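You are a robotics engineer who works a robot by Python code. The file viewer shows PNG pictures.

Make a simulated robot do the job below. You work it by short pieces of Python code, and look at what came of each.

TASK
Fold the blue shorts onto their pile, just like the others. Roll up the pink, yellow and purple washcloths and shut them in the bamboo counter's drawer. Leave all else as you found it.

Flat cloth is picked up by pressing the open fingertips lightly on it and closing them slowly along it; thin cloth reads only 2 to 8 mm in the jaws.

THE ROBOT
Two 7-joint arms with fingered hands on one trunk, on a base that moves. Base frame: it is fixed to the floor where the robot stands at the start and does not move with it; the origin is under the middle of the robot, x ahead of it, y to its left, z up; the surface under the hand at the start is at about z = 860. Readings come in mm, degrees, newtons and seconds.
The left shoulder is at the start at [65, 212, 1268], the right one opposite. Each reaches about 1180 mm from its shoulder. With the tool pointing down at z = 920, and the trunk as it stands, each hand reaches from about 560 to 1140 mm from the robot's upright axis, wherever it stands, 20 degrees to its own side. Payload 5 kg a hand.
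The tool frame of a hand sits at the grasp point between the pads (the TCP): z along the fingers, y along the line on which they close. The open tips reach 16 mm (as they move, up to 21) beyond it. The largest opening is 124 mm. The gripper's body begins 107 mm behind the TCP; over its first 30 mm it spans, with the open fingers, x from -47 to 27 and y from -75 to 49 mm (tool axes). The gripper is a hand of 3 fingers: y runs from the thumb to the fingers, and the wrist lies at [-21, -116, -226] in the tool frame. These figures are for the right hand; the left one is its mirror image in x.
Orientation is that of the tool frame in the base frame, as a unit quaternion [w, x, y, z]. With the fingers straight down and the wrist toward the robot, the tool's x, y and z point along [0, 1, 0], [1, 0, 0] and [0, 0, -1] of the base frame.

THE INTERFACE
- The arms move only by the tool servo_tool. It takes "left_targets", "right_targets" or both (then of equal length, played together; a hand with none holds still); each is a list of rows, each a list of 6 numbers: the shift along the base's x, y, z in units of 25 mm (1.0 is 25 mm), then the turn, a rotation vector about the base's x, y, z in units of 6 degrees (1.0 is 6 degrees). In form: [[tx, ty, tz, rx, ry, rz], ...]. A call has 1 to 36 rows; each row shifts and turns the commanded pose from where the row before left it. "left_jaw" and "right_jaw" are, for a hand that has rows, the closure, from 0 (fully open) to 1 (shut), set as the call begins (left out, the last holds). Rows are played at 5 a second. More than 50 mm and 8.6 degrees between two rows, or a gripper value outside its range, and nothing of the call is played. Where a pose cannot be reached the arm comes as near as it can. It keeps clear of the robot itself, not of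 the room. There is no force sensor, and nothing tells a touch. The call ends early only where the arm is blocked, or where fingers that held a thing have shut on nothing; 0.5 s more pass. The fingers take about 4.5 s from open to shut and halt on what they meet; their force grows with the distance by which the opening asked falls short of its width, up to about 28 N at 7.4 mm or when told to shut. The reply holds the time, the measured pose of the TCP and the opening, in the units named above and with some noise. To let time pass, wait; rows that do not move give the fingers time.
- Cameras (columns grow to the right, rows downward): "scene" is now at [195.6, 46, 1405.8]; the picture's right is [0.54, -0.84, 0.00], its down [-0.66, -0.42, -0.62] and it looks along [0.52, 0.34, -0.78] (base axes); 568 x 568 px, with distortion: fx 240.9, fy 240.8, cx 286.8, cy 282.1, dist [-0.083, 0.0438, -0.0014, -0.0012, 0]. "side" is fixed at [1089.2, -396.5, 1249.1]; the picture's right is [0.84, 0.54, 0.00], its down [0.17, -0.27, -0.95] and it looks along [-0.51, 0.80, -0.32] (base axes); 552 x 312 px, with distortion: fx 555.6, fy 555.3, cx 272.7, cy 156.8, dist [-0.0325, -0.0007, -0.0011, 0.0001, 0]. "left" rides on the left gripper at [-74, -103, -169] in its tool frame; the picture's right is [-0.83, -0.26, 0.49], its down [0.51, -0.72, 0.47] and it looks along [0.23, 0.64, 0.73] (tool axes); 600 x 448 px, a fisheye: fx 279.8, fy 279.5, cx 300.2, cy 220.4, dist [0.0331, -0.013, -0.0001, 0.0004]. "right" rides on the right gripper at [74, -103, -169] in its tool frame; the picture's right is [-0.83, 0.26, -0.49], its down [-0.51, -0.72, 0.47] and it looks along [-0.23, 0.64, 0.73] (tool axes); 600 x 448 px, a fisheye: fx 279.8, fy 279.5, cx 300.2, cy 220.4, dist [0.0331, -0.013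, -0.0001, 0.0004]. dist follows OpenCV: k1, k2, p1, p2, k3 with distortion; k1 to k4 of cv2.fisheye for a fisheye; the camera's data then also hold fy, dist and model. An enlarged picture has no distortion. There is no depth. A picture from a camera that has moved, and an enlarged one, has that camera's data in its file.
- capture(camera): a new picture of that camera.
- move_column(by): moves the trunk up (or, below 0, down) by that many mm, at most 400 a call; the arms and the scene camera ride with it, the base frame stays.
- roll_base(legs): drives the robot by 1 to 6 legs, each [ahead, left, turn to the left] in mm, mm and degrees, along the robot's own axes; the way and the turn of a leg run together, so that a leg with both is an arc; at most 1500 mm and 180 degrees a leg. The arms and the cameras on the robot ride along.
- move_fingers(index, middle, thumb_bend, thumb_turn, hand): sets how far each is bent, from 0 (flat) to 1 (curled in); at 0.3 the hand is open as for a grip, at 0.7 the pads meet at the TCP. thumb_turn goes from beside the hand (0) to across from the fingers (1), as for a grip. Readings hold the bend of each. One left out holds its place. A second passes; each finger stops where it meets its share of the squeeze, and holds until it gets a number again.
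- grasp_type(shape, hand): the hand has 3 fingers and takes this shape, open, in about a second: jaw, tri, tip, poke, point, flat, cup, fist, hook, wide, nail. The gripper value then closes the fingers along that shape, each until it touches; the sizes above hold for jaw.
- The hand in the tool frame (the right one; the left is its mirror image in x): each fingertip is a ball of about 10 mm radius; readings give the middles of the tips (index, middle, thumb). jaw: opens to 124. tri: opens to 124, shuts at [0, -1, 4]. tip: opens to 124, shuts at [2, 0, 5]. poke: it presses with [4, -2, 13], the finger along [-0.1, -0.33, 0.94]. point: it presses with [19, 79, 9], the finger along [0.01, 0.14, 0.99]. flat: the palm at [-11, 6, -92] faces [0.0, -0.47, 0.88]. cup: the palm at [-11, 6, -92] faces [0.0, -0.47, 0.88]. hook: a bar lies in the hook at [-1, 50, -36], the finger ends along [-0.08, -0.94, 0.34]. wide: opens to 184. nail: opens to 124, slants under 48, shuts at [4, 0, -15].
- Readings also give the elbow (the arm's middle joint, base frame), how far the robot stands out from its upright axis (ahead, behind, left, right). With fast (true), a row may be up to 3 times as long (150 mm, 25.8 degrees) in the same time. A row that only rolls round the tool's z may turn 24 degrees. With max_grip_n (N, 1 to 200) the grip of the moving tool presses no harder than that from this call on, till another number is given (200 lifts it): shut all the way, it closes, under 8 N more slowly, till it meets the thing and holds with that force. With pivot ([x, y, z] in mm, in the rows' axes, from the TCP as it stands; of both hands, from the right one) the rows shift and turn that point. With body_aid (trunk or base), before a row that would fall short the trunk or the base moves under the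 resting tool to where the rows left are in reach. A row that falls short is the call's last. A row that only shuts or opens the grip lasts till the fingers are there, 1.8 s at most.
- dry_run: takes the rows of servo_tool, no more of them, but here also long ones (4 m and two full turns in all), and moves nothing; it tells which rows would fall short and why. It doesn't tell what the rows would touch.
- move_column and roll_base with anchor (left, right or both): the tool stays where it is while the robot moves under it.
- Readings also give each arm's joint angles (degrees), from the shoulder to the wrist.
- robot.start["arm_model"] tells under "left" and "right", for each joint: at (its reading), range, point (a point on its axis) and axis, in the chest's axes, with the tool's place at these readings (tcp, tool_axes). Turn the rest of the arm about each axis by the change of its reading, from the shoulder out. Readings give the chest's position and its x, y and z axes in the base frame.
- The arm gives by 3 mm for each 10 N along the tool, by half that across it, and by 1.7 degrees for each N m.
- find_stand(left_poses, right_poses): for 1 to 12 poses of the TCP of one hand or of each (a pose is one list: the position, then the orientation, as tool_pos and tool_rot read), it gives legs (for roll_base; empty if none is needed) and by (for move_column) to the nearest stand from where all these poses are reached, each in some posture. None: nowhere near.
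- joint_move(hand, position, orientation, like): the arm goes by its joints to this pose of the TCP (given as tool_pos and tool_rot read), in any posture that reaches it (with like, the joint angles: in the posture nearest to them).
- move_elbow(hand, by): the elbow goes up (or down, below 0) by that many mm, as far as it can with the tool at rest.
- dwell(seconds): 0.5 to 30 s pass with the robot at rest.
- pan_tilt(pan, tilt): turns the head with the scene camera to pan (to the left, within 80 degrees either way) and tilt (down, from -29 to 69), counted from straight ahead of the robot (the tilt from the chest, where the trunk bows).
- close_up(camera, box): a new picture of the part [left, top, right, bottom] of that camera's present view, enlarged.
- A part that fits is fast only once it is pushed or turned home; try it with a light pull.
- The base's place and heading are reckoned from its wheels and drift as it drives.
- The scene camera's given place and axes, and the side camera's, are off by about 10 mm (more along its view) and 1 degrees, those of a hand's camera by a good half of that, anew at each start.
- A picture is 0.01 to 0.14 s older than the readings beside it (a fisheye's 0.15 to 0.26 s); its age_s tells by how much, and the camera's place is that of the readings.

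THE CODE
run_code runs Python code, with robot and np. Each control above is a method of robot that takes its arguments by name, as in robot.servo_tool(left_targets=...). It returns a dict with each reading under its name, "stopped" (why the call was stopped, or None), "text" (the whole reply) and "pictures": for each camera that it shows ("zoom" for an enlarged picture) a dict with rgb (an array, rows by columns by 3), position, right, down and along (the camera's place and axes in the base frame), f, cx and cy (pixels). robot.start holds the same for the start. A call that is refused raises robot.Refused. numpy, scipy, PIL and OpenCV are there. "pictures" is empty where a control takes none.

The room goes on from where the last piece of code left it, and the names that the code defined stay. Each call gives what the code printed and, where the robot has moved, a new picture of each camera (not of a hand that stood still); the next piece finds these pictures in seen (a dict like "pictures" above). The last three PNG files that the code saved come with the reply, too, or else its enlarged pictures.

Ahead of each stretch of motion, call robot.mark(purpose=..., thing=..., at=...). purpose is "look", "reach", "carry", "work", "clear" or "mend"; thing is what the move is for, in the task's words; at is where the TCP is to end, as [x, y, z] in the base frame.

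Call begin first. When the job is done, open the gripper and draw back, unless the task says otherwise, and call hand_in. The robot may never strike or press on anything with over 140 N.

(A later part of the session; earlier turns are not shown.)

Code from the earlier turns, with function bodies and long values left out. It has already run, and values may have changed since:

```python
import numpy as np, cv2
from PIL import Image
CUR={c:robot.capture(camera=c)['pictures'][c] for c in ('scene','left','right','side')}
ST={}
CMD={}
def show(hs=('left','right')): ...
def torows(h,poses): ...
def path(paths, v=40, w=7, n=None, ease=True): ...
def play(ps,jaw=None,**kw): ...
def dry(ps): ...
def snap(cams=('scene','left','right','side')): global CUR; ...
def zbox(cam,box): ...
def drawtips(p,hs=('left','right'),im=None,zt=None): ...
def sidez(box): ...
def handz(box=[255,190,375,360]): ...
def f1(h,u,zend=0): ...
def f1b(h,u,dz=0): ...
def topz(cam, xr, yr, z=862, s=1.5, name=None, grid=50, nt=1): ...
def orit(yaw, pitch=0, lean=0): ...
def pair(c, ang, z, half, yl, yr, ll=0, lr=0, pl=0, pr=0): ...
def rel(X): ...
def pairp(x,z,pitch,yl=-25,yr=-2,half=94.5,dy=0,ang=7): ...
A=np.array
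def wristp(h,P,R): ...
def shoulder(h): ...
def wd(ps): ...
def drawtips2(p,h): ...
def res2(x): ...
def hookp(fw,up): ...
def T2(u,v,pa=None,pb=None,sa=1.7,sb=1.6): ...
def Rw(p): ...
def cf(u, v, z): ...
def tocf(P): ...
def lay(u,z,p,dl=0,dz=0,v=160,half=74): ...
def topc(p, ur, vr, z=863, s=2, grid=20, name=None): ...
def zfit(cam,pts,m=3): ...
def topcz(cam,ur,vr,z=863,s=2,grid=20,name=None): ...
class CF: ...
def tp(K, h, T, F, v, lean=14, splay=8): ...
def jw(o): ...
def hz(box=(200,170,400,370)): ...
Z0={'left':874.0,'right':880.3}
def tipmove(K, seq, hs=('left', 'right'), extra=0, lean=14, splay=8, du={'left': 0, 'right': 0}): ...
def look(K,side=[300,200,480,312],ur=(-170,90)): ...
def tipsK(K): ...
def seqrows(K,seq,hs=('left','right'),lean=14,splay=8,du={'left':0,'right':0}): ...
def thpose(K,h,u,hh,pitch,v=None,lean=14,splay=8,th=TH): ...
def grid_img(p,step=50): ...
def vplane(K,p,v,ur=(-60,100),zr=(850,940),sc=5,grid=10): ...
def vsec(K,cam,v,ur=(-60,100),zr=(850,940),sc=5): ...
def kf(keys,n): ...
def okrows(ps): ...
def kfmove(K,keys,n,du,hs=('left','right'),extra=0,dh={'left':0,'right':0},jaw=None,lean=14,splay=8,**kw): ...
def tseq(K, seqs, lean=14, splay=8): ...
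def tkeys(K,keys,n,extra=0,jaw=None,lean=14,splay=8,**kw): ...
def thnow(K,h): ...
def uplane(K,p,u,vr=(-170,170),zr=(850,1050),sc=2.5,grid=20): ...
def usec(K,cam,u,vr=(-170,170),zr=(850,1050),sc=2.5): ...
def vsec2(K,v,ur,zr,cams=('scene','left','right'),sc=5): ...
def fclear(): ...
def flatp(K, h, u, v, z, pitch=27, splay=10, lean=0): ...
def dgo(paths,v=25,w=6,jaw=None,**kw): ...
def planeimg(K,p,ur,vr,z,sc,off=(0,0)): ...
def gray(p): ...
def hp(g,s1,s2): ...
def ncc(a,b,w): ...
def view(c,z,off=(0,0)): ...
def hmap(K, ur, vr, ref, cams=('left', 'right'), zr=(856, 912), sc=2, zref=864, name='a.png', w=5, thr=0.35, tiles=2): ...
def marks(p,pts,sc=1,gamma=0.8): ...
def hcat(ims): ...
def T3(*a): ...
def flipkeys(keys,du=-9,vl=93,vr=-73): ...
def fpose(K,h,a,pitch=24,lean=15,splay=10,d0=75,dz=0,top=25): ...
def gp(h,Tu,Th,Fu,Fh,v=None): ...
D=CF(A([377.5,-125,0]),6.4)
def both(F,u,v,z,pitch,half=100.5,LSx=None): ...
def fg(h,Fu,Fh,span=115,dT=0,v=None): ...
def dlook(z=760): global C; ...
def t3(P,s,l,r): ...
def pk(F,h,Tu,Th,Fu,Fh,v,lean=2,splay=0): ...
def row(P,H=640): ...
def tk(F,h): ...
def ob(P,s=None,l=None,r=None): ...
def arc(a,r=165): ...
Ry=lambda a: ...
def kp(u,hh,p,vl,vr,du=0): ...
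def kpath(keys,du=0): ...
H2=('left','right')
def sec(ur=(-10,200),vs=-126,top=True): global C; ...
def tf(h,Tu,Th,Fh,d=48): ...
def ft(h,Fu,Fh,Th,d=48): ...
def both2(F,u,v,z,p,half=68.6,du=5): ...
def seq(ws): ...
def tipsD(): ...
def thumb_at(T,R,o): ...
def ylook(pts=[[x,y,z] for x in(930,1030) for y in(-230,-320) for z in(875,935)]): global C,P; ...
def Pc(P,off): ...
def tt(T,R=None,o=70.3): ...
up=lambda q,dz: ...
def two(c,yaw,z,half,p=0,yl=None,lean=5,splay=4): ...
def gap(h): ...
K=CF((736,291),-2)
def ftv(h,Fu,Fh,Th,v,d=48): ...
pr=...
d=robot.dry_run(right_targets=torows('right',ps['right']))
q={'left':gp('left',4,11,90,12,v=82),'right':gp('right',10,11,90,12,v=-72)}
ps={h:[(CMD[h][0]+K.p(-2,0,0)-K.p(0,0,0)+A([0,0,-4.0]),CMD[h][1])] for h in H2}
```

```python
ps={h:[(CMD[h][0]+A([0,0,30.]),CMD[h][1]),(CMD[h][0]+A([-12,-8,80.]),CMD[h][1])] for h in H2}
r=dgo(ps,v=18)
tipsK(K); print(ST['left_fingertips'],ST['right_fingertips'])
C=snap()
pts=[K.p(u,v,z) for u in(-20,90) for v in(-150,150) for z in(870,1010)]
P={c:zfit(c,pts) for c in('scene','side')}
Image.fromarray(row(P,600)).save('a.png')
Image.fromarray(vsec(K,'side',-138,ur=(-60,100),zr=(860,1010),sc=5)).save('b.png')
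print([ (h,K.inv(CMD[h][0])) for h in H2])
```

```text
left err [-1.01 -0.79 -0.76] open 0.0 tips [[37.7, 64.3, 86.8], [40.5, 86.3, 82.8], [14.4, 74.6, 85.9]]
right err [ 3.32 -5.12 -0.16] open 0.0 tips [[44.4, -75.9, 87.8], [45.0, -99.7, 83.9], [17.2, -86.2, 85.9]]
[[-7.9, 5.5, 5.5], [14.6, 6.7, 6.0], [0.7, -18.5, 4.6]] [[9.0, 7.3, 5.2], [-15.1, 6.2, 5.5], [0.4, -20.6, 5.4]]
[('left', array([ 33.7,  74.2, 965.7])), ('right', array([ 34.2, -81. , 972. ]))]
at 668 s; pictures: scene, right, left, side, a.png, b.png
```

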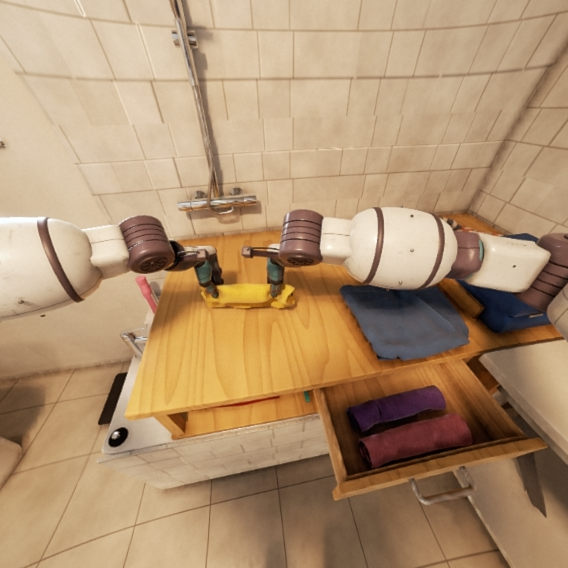

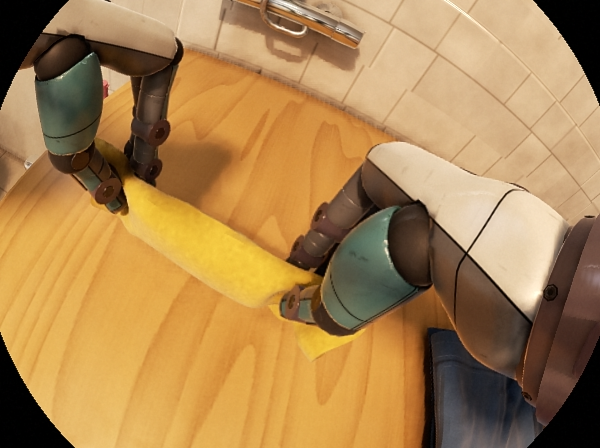

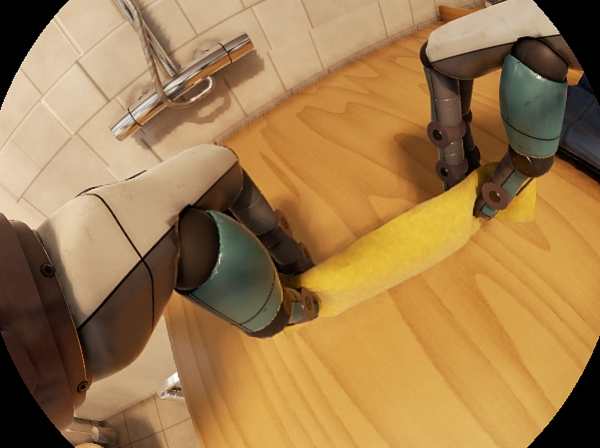

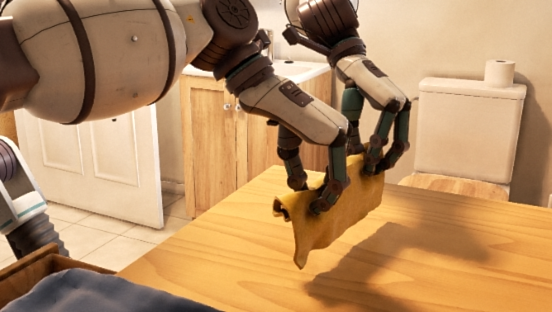

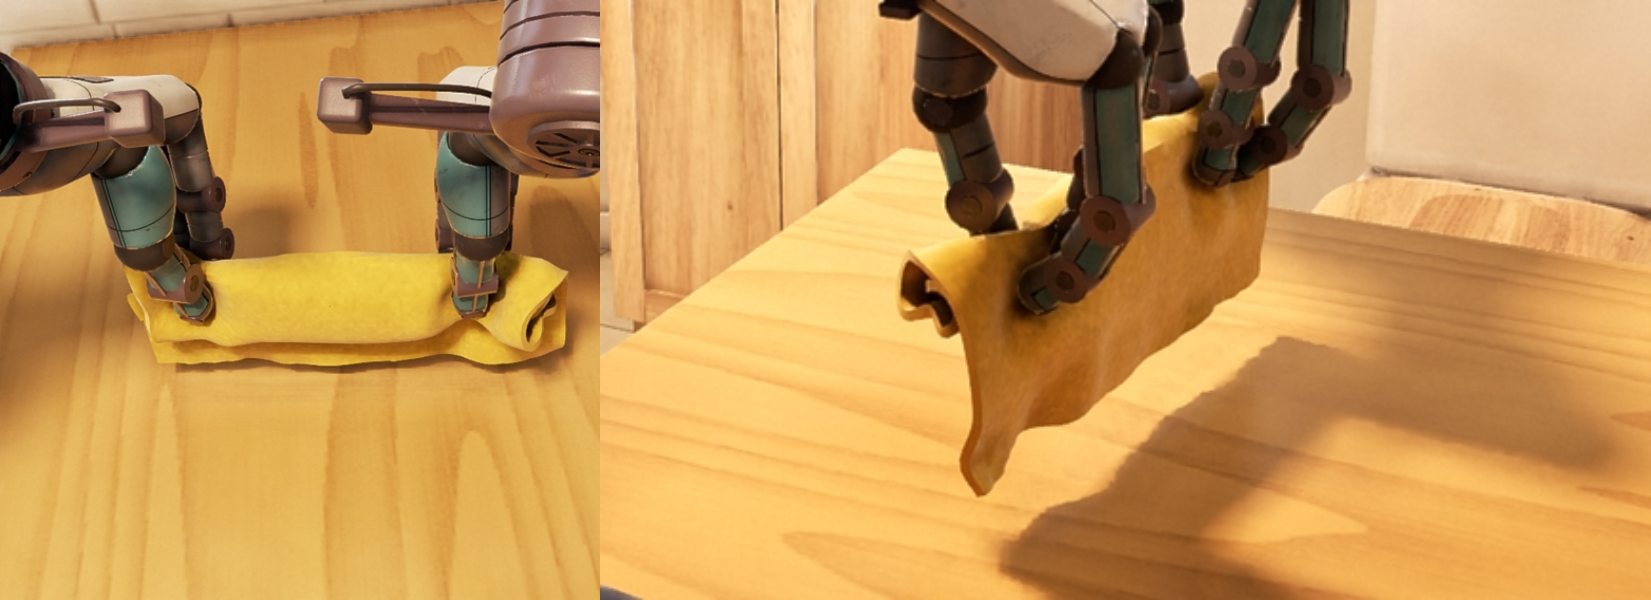

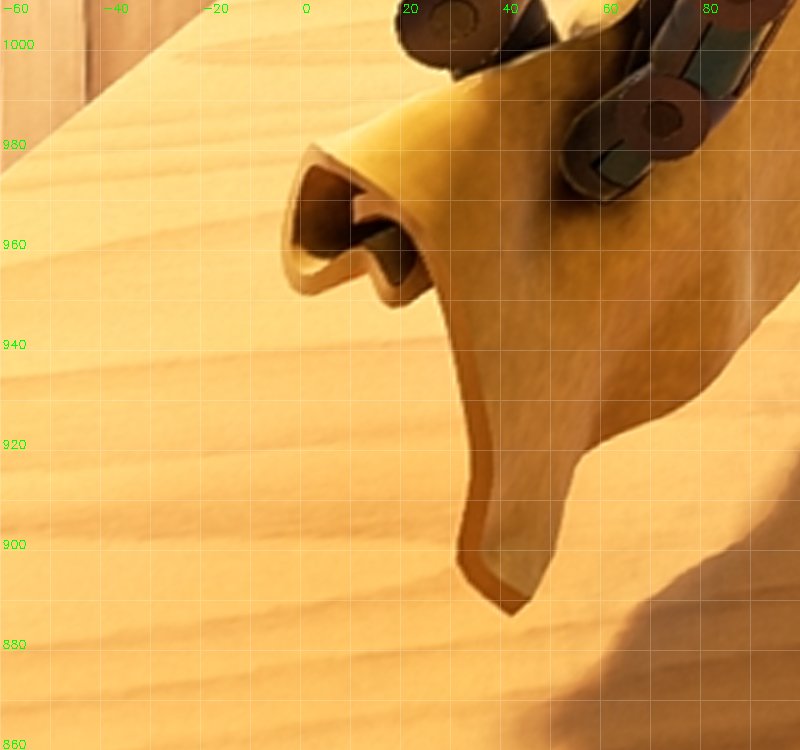

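```python
HF=77.6
b2=lambda F,u,z,p,v=0: both2(F,u,v,z,p,half=HF,du=4)
ws=[b2(CF((705,232),3),0,1022,0),b2(CF((625,35),5),0,1036,-2),b2(D,152,1022,-4),b2(D,98,940,-7),b2(D,56,874,-9)]
ps=path(seq(ws),v=32,w=6); print(len(ps['left']))
d=robot.dry_run(**{h+'_targets':torows(h,ps[h]) for h in ps}); print(d['text'][:400])
if 'every row' in d['text']:
    robot.mark(purpose='carry',thing='yellow washcloth',at=[float(x) for x in D.p(56,0,874)])
    r=play(ps)
    tipsD(); fclear(); print(ST['left_fingertips'],ST['right_fingertips'])
    dlook(775)
```

```text
23
every row is in reach
left fingertips at the last pose, as now bent (base frame): [[428.0, -51.0, 868.0], [429.0, -28.0, 864.0], [404.0, -43.0, 871.0]]
right fingertips at the last pose, as now bent (base frame): [[453.0, -189.0, 875.0], [456.0, -214.0, 871.0], [427.0, -202.0, 879.0]]
left err [-0.8 -0.3 -0.9] open 0.0 [[57.9, 68.3, 869.0], [62.0, 91.3, 862.9], [35.9, 80.0, 870.8]]
right err [ 2.5 -4.6  0.2] open 0.0 [[66.8, -72.9, 875.4], [67.1, -97.0, 871.4], [39.0, -82.3, 879.0]]
left elbow [ 543.  407. 1090.] bulge [ 413.  155. 1101.] low 1016 wrist [ 339.   14. 1107.] q [93.9, -1.8, -101.3, 125.9, 38.1, -102.4, 123.8]
right elbow [  50. -485. 1322.] bulge [ 260. -349. 1189.] low 1084 wrist [ 378. -272. 1115.] q [92.9, 114.8, -101.8, 141.5, 59.5, -34.7, 38.1]
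[[-8.2, 3.9, 5.0], [15.7, 7.3, 6.6], [2.1, -18.8, 4.9]] [[8.3, 6.2, 5.7], [-16.1, 5.4, 5.8], [0.9, -22.5, 5.1]]
at 673 s; pictures: scene, right, left, side, c.png, a.png
```

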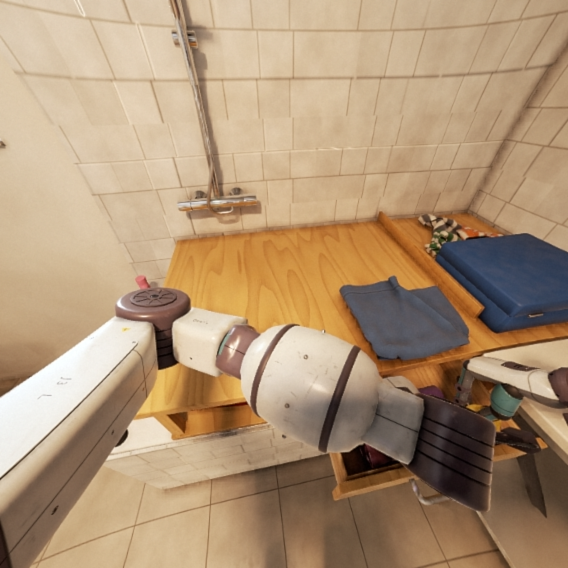

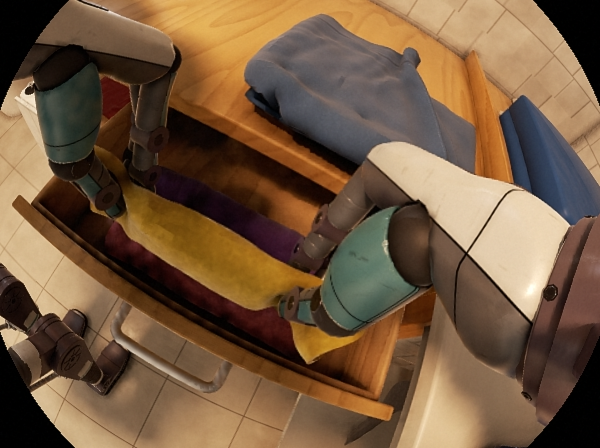

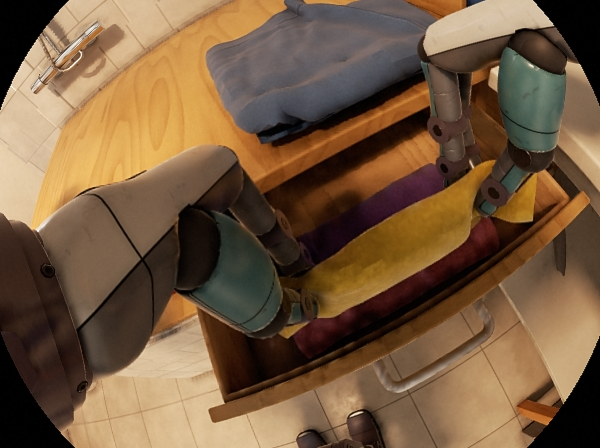

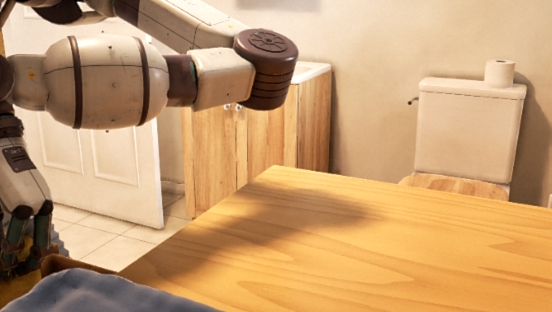

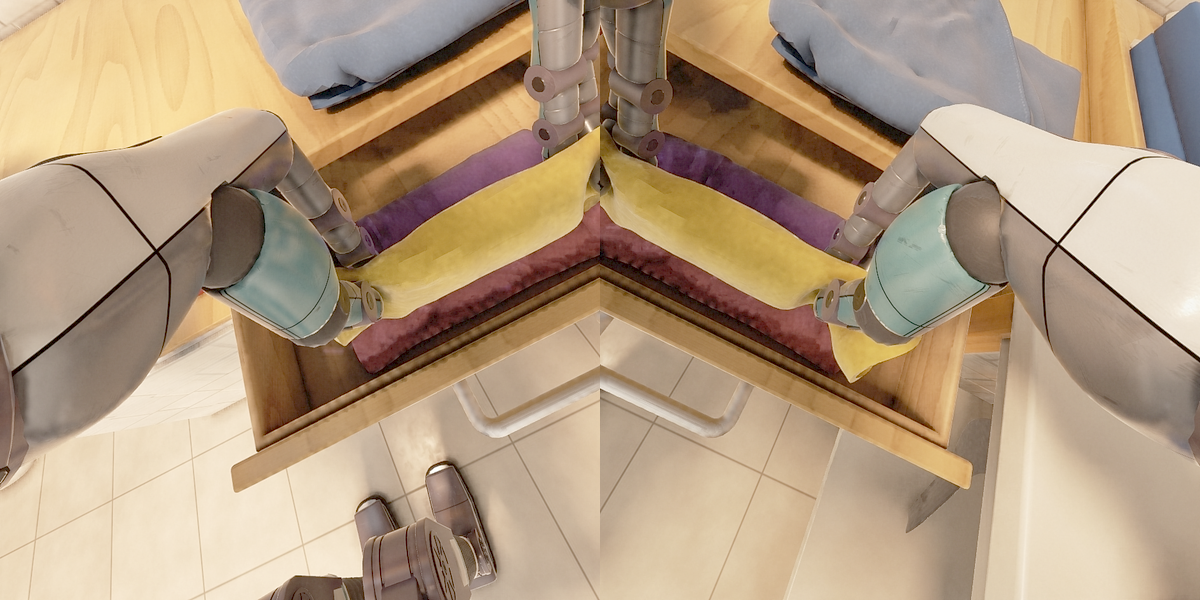

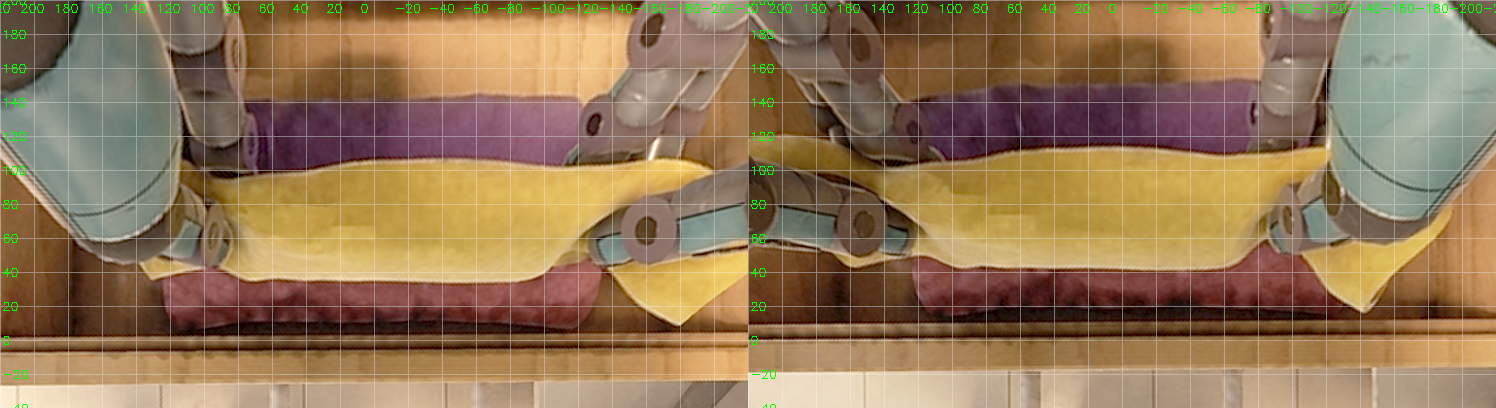

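```python
robot.mark(purpose='carry',thing='yellow washcloth',at=[float(x) for x in D.p(116,0,808)])
ws=[b2(D,64,858,-8),b2(D,82,838,-2),b2(D,103,821,8),b2(D,116,809,18)]
r=dgo(seq(ws),v=13,w=4)
tipsD(); fclear(); dlook(778)
```

```text
left err [-1.1 -0.  -1. ] open 0.0 [[120.5, 67.7, 805.5], [125.5, 91.6, 802.0], [98.2, 78.9, 796.7]]
right err [ 3.7 -4.2  0.5] open 0.0 [[132.7, -71.7, 813.9], [133.8, -96.4, 810.0], [106.3, -82.0, 805.5]]
left elbow [ 511.  399. 1025.] bulge [377. 150. 998.] low 913 wrist [302.  10. 982.] q [85.9, -2.7, -113.7, 119.7, 2.7, -110.0, 117.5]
right elbow [  -5. -466. 1187.] bulge [ 217. -344. 1061.] low 958 wrist [ 342. -275.  990.] q [127.9, 120.5, -144.4, 134.6, 5.5, -17.0, 62.6]
at 676 s; pictures: scene, right, left, side, c.png, a.png
```

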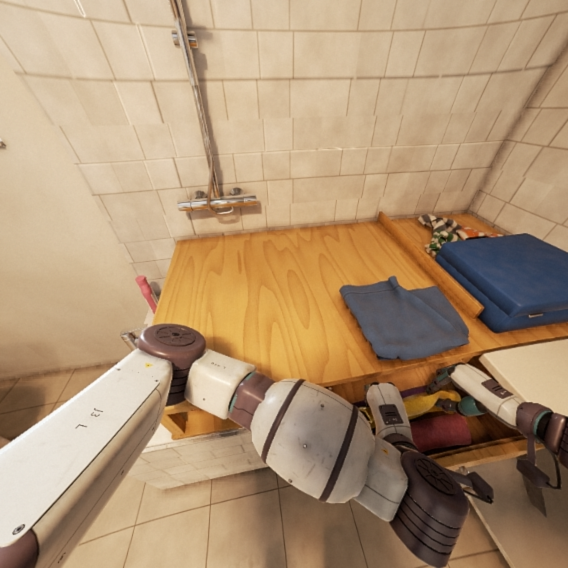

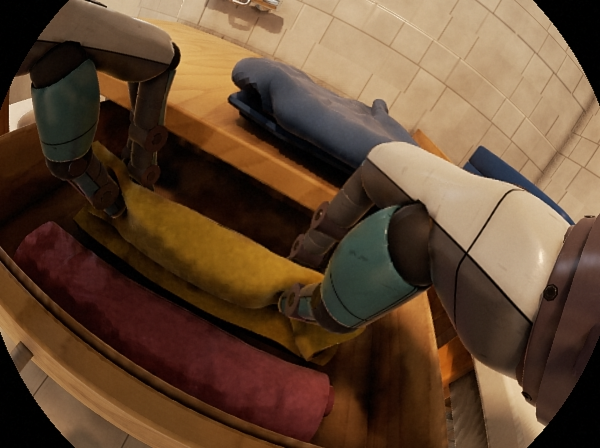

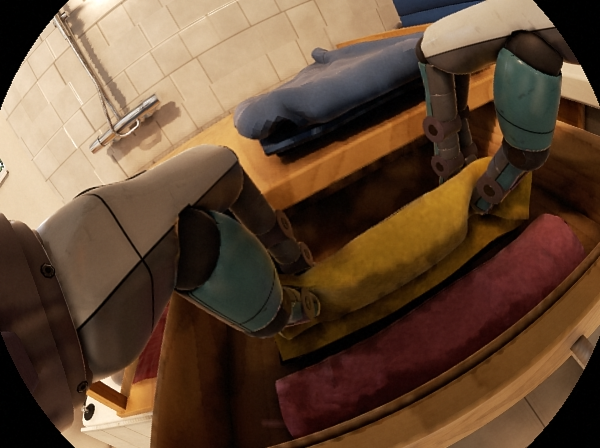

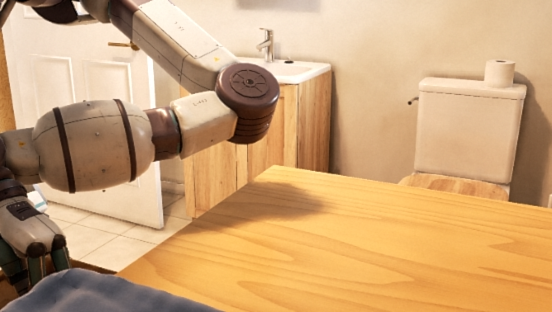

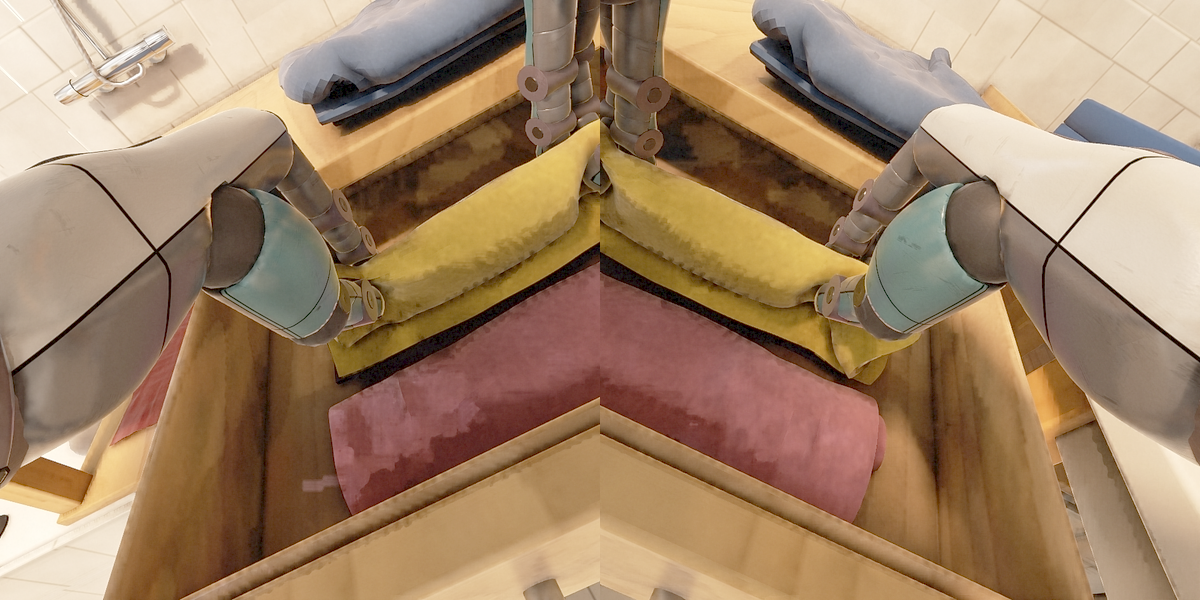

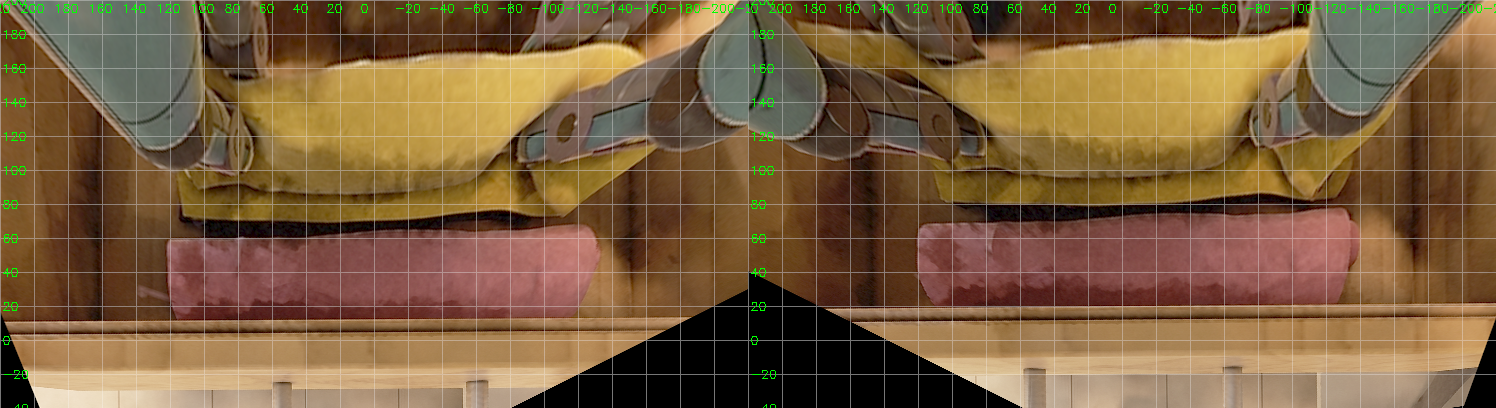

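```python
import inspect
show()
tipsD()
print(fclear())
```

```text
t 675.5 stopped None base [58.7, 182.8, 7.5] chest [106.6, 188.7, 1275.3]
left [483. -35. 808.] err [-1.13 -0.05 -1.  ] rot err [-0.32  0.53  0.01] open 0.0 bend [0.69, 0.7, 0.69, 1.0] 
   tips [[-8.9, 5.2, 5.6], [15.7, 7.3, 6.6], [0.8, -19.4, 5.5]] world [[489.7, -44.3, 805.5], [492.0, -20.0, 802.0], [466.3, -35.7, 796.7]] 
   q [85.9, -2.7, -113.7, 119.7, 2.7, -110.0, 117.5] elbow [510.9, 399.0, 1025.1]
right [ 509.1 -192.9  815.8] err [ 3.7  -4.16  0.5 ] rot err [-0.49  0.36  0.16] open 0.0 bend [0.67, 0.7, 0.7, 1.0] 
   tips [[9.0, 9.2, 6.2], [-16.0, 7.2, 6.5], [0.9, -19.2, 4.7]] world [[517.4, -181.4, 813.9], [521.2, -205.9, 810.0], [492.3, -194.6, 805.5]] 
   q [127.9, 120.5, -144.4, 134.6, 5.5, -17.0, 62.6] elbow [-4.9, -465.9, 1187.0]
left err [-1.1 -0.  -1. ] open 0.0 [[120.5, 67.7, 805.5], [125.5, 91.6, 802.0], [98.2, 78.9, 796.7]]
right err [ 3.7 -4.2  0.5] open 0.0 [[132.7, -71.7, 813.9], [133.8, -96.4, 810.0], [106.3, -82.0, 805.5]]
left elbow [ 511.  399. 1025.] bulge [377. 150. 998.] low 913 wrist [302.  10. 982.] q [85.9, -2.7, -113.7, 119.7, 2.7, -110.0, 117.5]
right elbow [  -5. -466. 1187.] bulge [ 217. -344. 1061.] low 958 wrist [ 342. -275.  990.] q [127.9, 120.5, -144.4, 134.6, 5.5, -17.0, 62.6]
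None
at 676 s; pictures: none, as the robot has not moved
```

```python
dlook(800)
from PIL import Image
im=np.hstack([CUR['left']['rgb'],CUR['right']['rgb']])
Image.fromarray((255*(im/255.)**0.6).astype(np.uint8)).save('b.png')
```

```text
at 676 s; pictures: c.png, a.png, b.png
```

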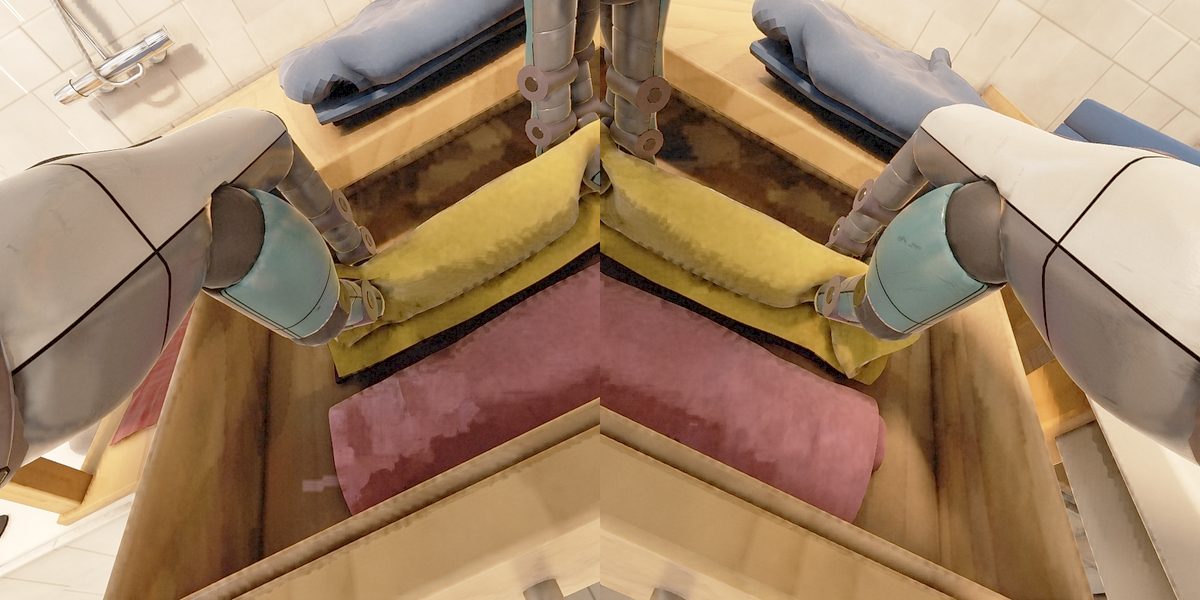

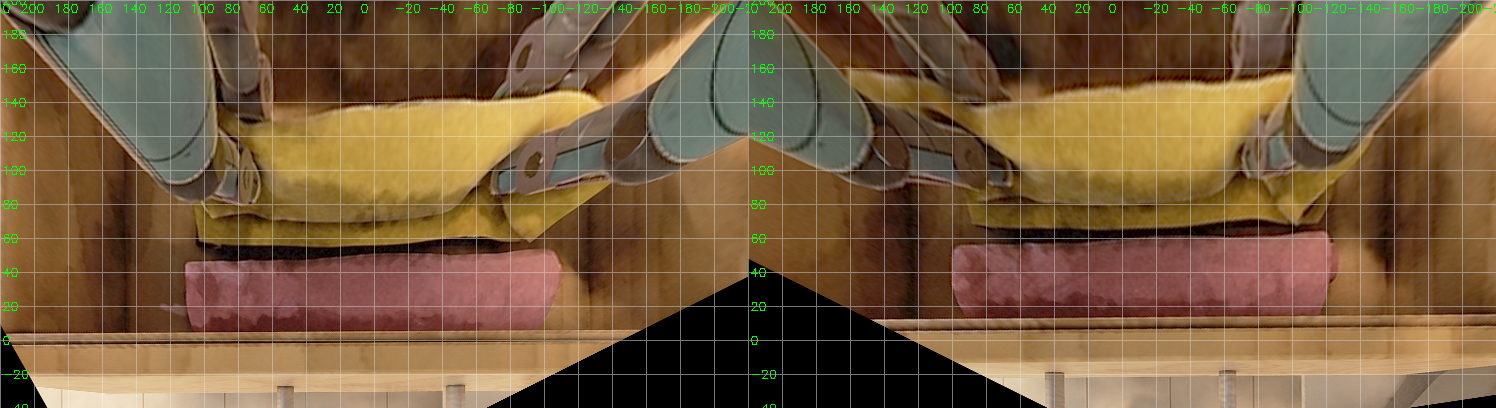

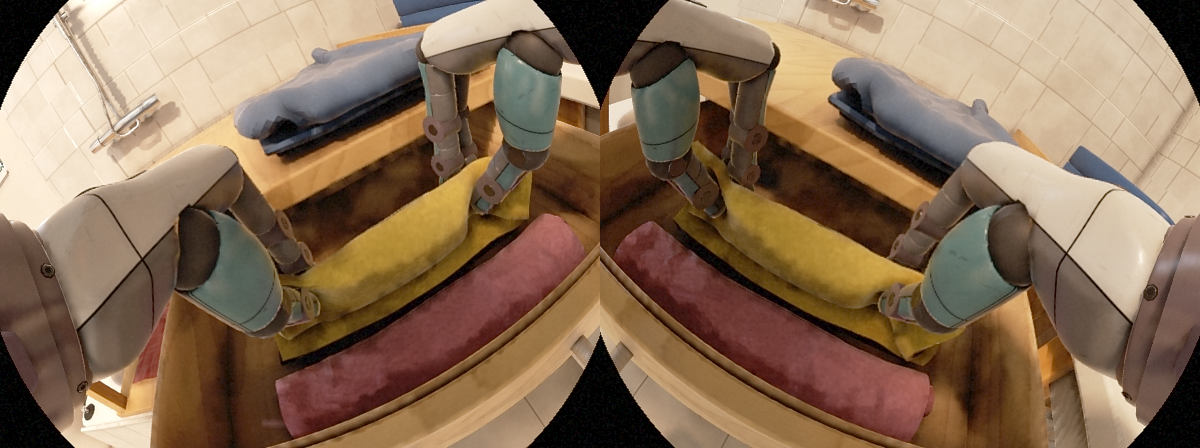

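```python
w1=b2(D,110,806,24)
robot.mark(purpose='carry',thing='yellow washcloth',at=[float(x) for x in w1['left'][0]])
dgo(seq([w1]),v=5,w=2.5)
tipsD(); fclear()
dlook(800)
```

```text
left err [-0.7  0.1 -1. ] open 0.0 [[115.1, 67.8, 803.1], [120.6, 91.7, 800.2], [95.0, 79.0, 793.1]]
right err [ 3.1 -4.6  0.1] open 0.0 [[126.2, -72.0, 811.5], [127.7, -96.8, 807.7], [100.8, -82.3, 800.4]]
left elbow [487. 398. 986.] bulge [354. 148. 969.] low 884 wrist [279.   8. 959.] q [80.6, -2.3, -114.3, 118.7, -8.9, -113.1, 111.7]
right elbow [ -10. -466. 1197.] bulge [ 200. -345. 1051.] low 942 wrist [ 319. -278.  968.] q [125.0, 120.4, -146.7, 133.6, -34.9, -14.7, 99.2]
at 679 s; pictures: scene, right, left, side, c.png, a.png
```

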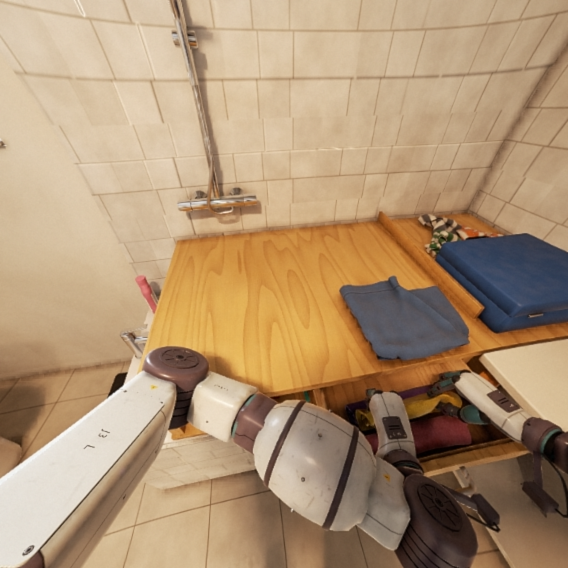

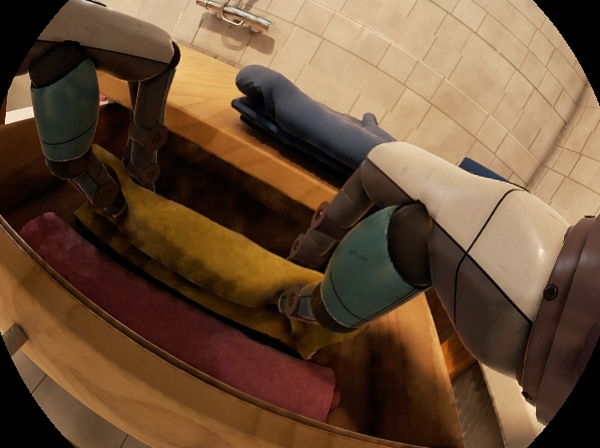

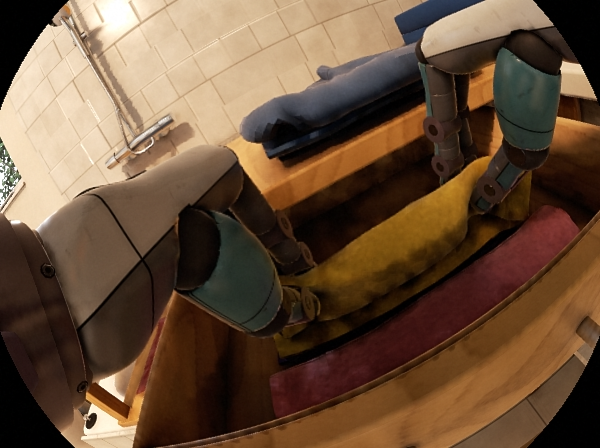

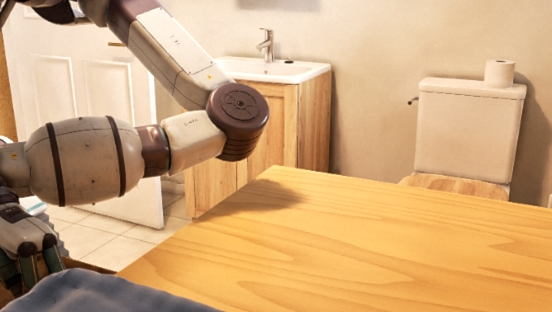

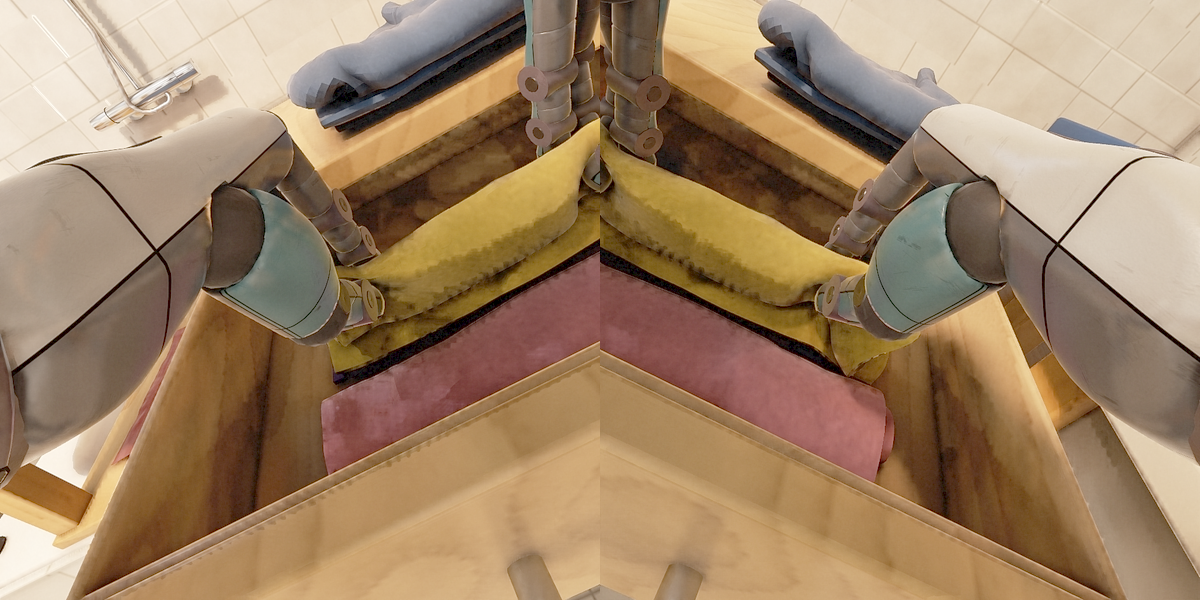

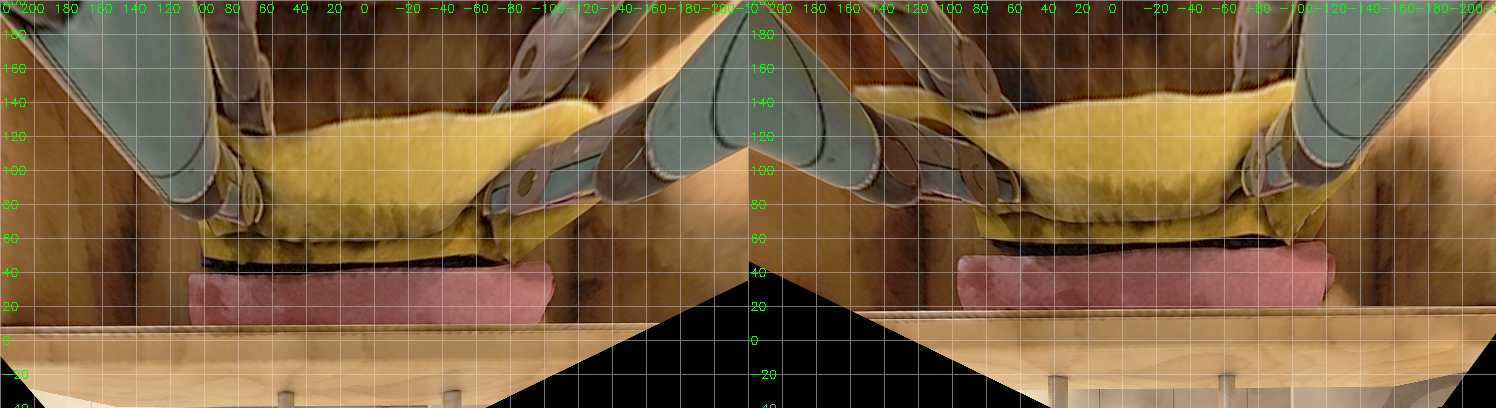

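```python
r=robot.close_up(camera='scene',box=[330,350,510,490])
im=r['pictures']['zoom']['rgb']
Image.fromarray((255*(im/255.)**0.55).astype(np.uint8)).resize((im.shape[1]*2,im.shape[0]*2),Image.LANCZOS).save('b.png')
print(im.shape)
```

```text
(568, 568, 3)
at 681 s; pictures: b.png
```

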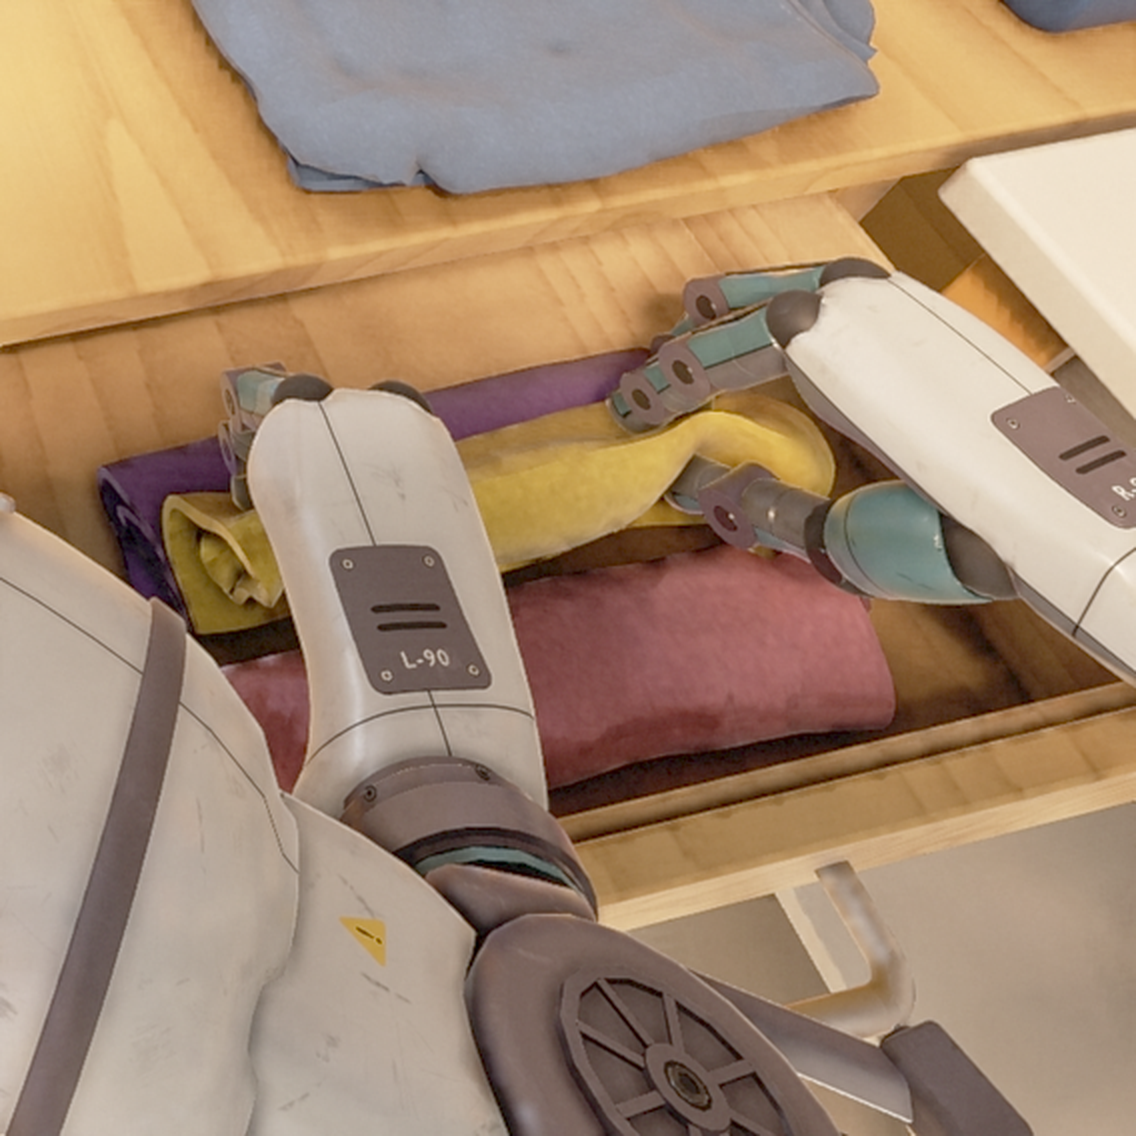

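```python
w1=b2(D,88,811,12)
robot.mark(purpose='carry',thing='yellow washcloth',at=[float(x) for x in w1['left'][0]])
ps=path(seq([w1]),n=9,ease=False)
d=robot.dry_run(**{h+'_targets':torows(h,ps[h]) for h in ps}); print(d['text'][:300]); assert 'every row' in d['text']
play(ps,jaw={'left':jw(46),'right':jw(46)},max_grip_n=200)
tipsD(); fclear()
def szoom(box=(330,350,510,490),name='b.png'):
    r=robot.close_up(camera='scene',box=list(box))
    im=r['pictures']['zoom']['rgb']
    Image.fromarray((255*(im/255.)**0.55).astype(np.uint8)).resize((im.shape[1]*2,im.shape[0]*2),Image.LANCZOS).save(name)
    return r['pictures']['zoom']
dlook(800); z=szoom()
```

```text
every row is in reach
left fingertips at the last pose, as now bent (base frame): [[462.0, -48.0, 807.0], [464.0, -24.0, 804.0], [439.0, -39.0, 802.0]]
right fingertips at the last pose, as now bent (base frame): [[489.0, -186.0, 815.0], [492.0, -210.0, 811.0], [463.0, -199.0, 809.0]]
left err [-0.6 -0.9 -0.4] open 45.6 [[118.6, 65.4, 813.7], [121.2, 89.6, 810.3], [55.0, 78.4, 799.9]]
right err [ 3.2 -4.9  0.3] open 46.4 [[126.7, -70.9, 822.4], [129.0, -93.9, 818.9], [62.8, -85.0, 806.2]]
left elbow [445. 420. 936.] bulge [348. 156. 978.] low 893 wrist [ 294.    8. 1002.] q [72.1, 1.2, -103.0, 121.5, -4.4, -110.5, 102.8]
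right elbow [  59. -490. 1284.] bulge [ 234. -354. 1108.] low 992 wrist [ 333. -277. 1009.] q [100.3, 111.8, -125.7, 136.7, -16.3, -19.2, 94.2]
at 684 s; pictures: scene, right, left, side, c.png, a.png, b.png
```

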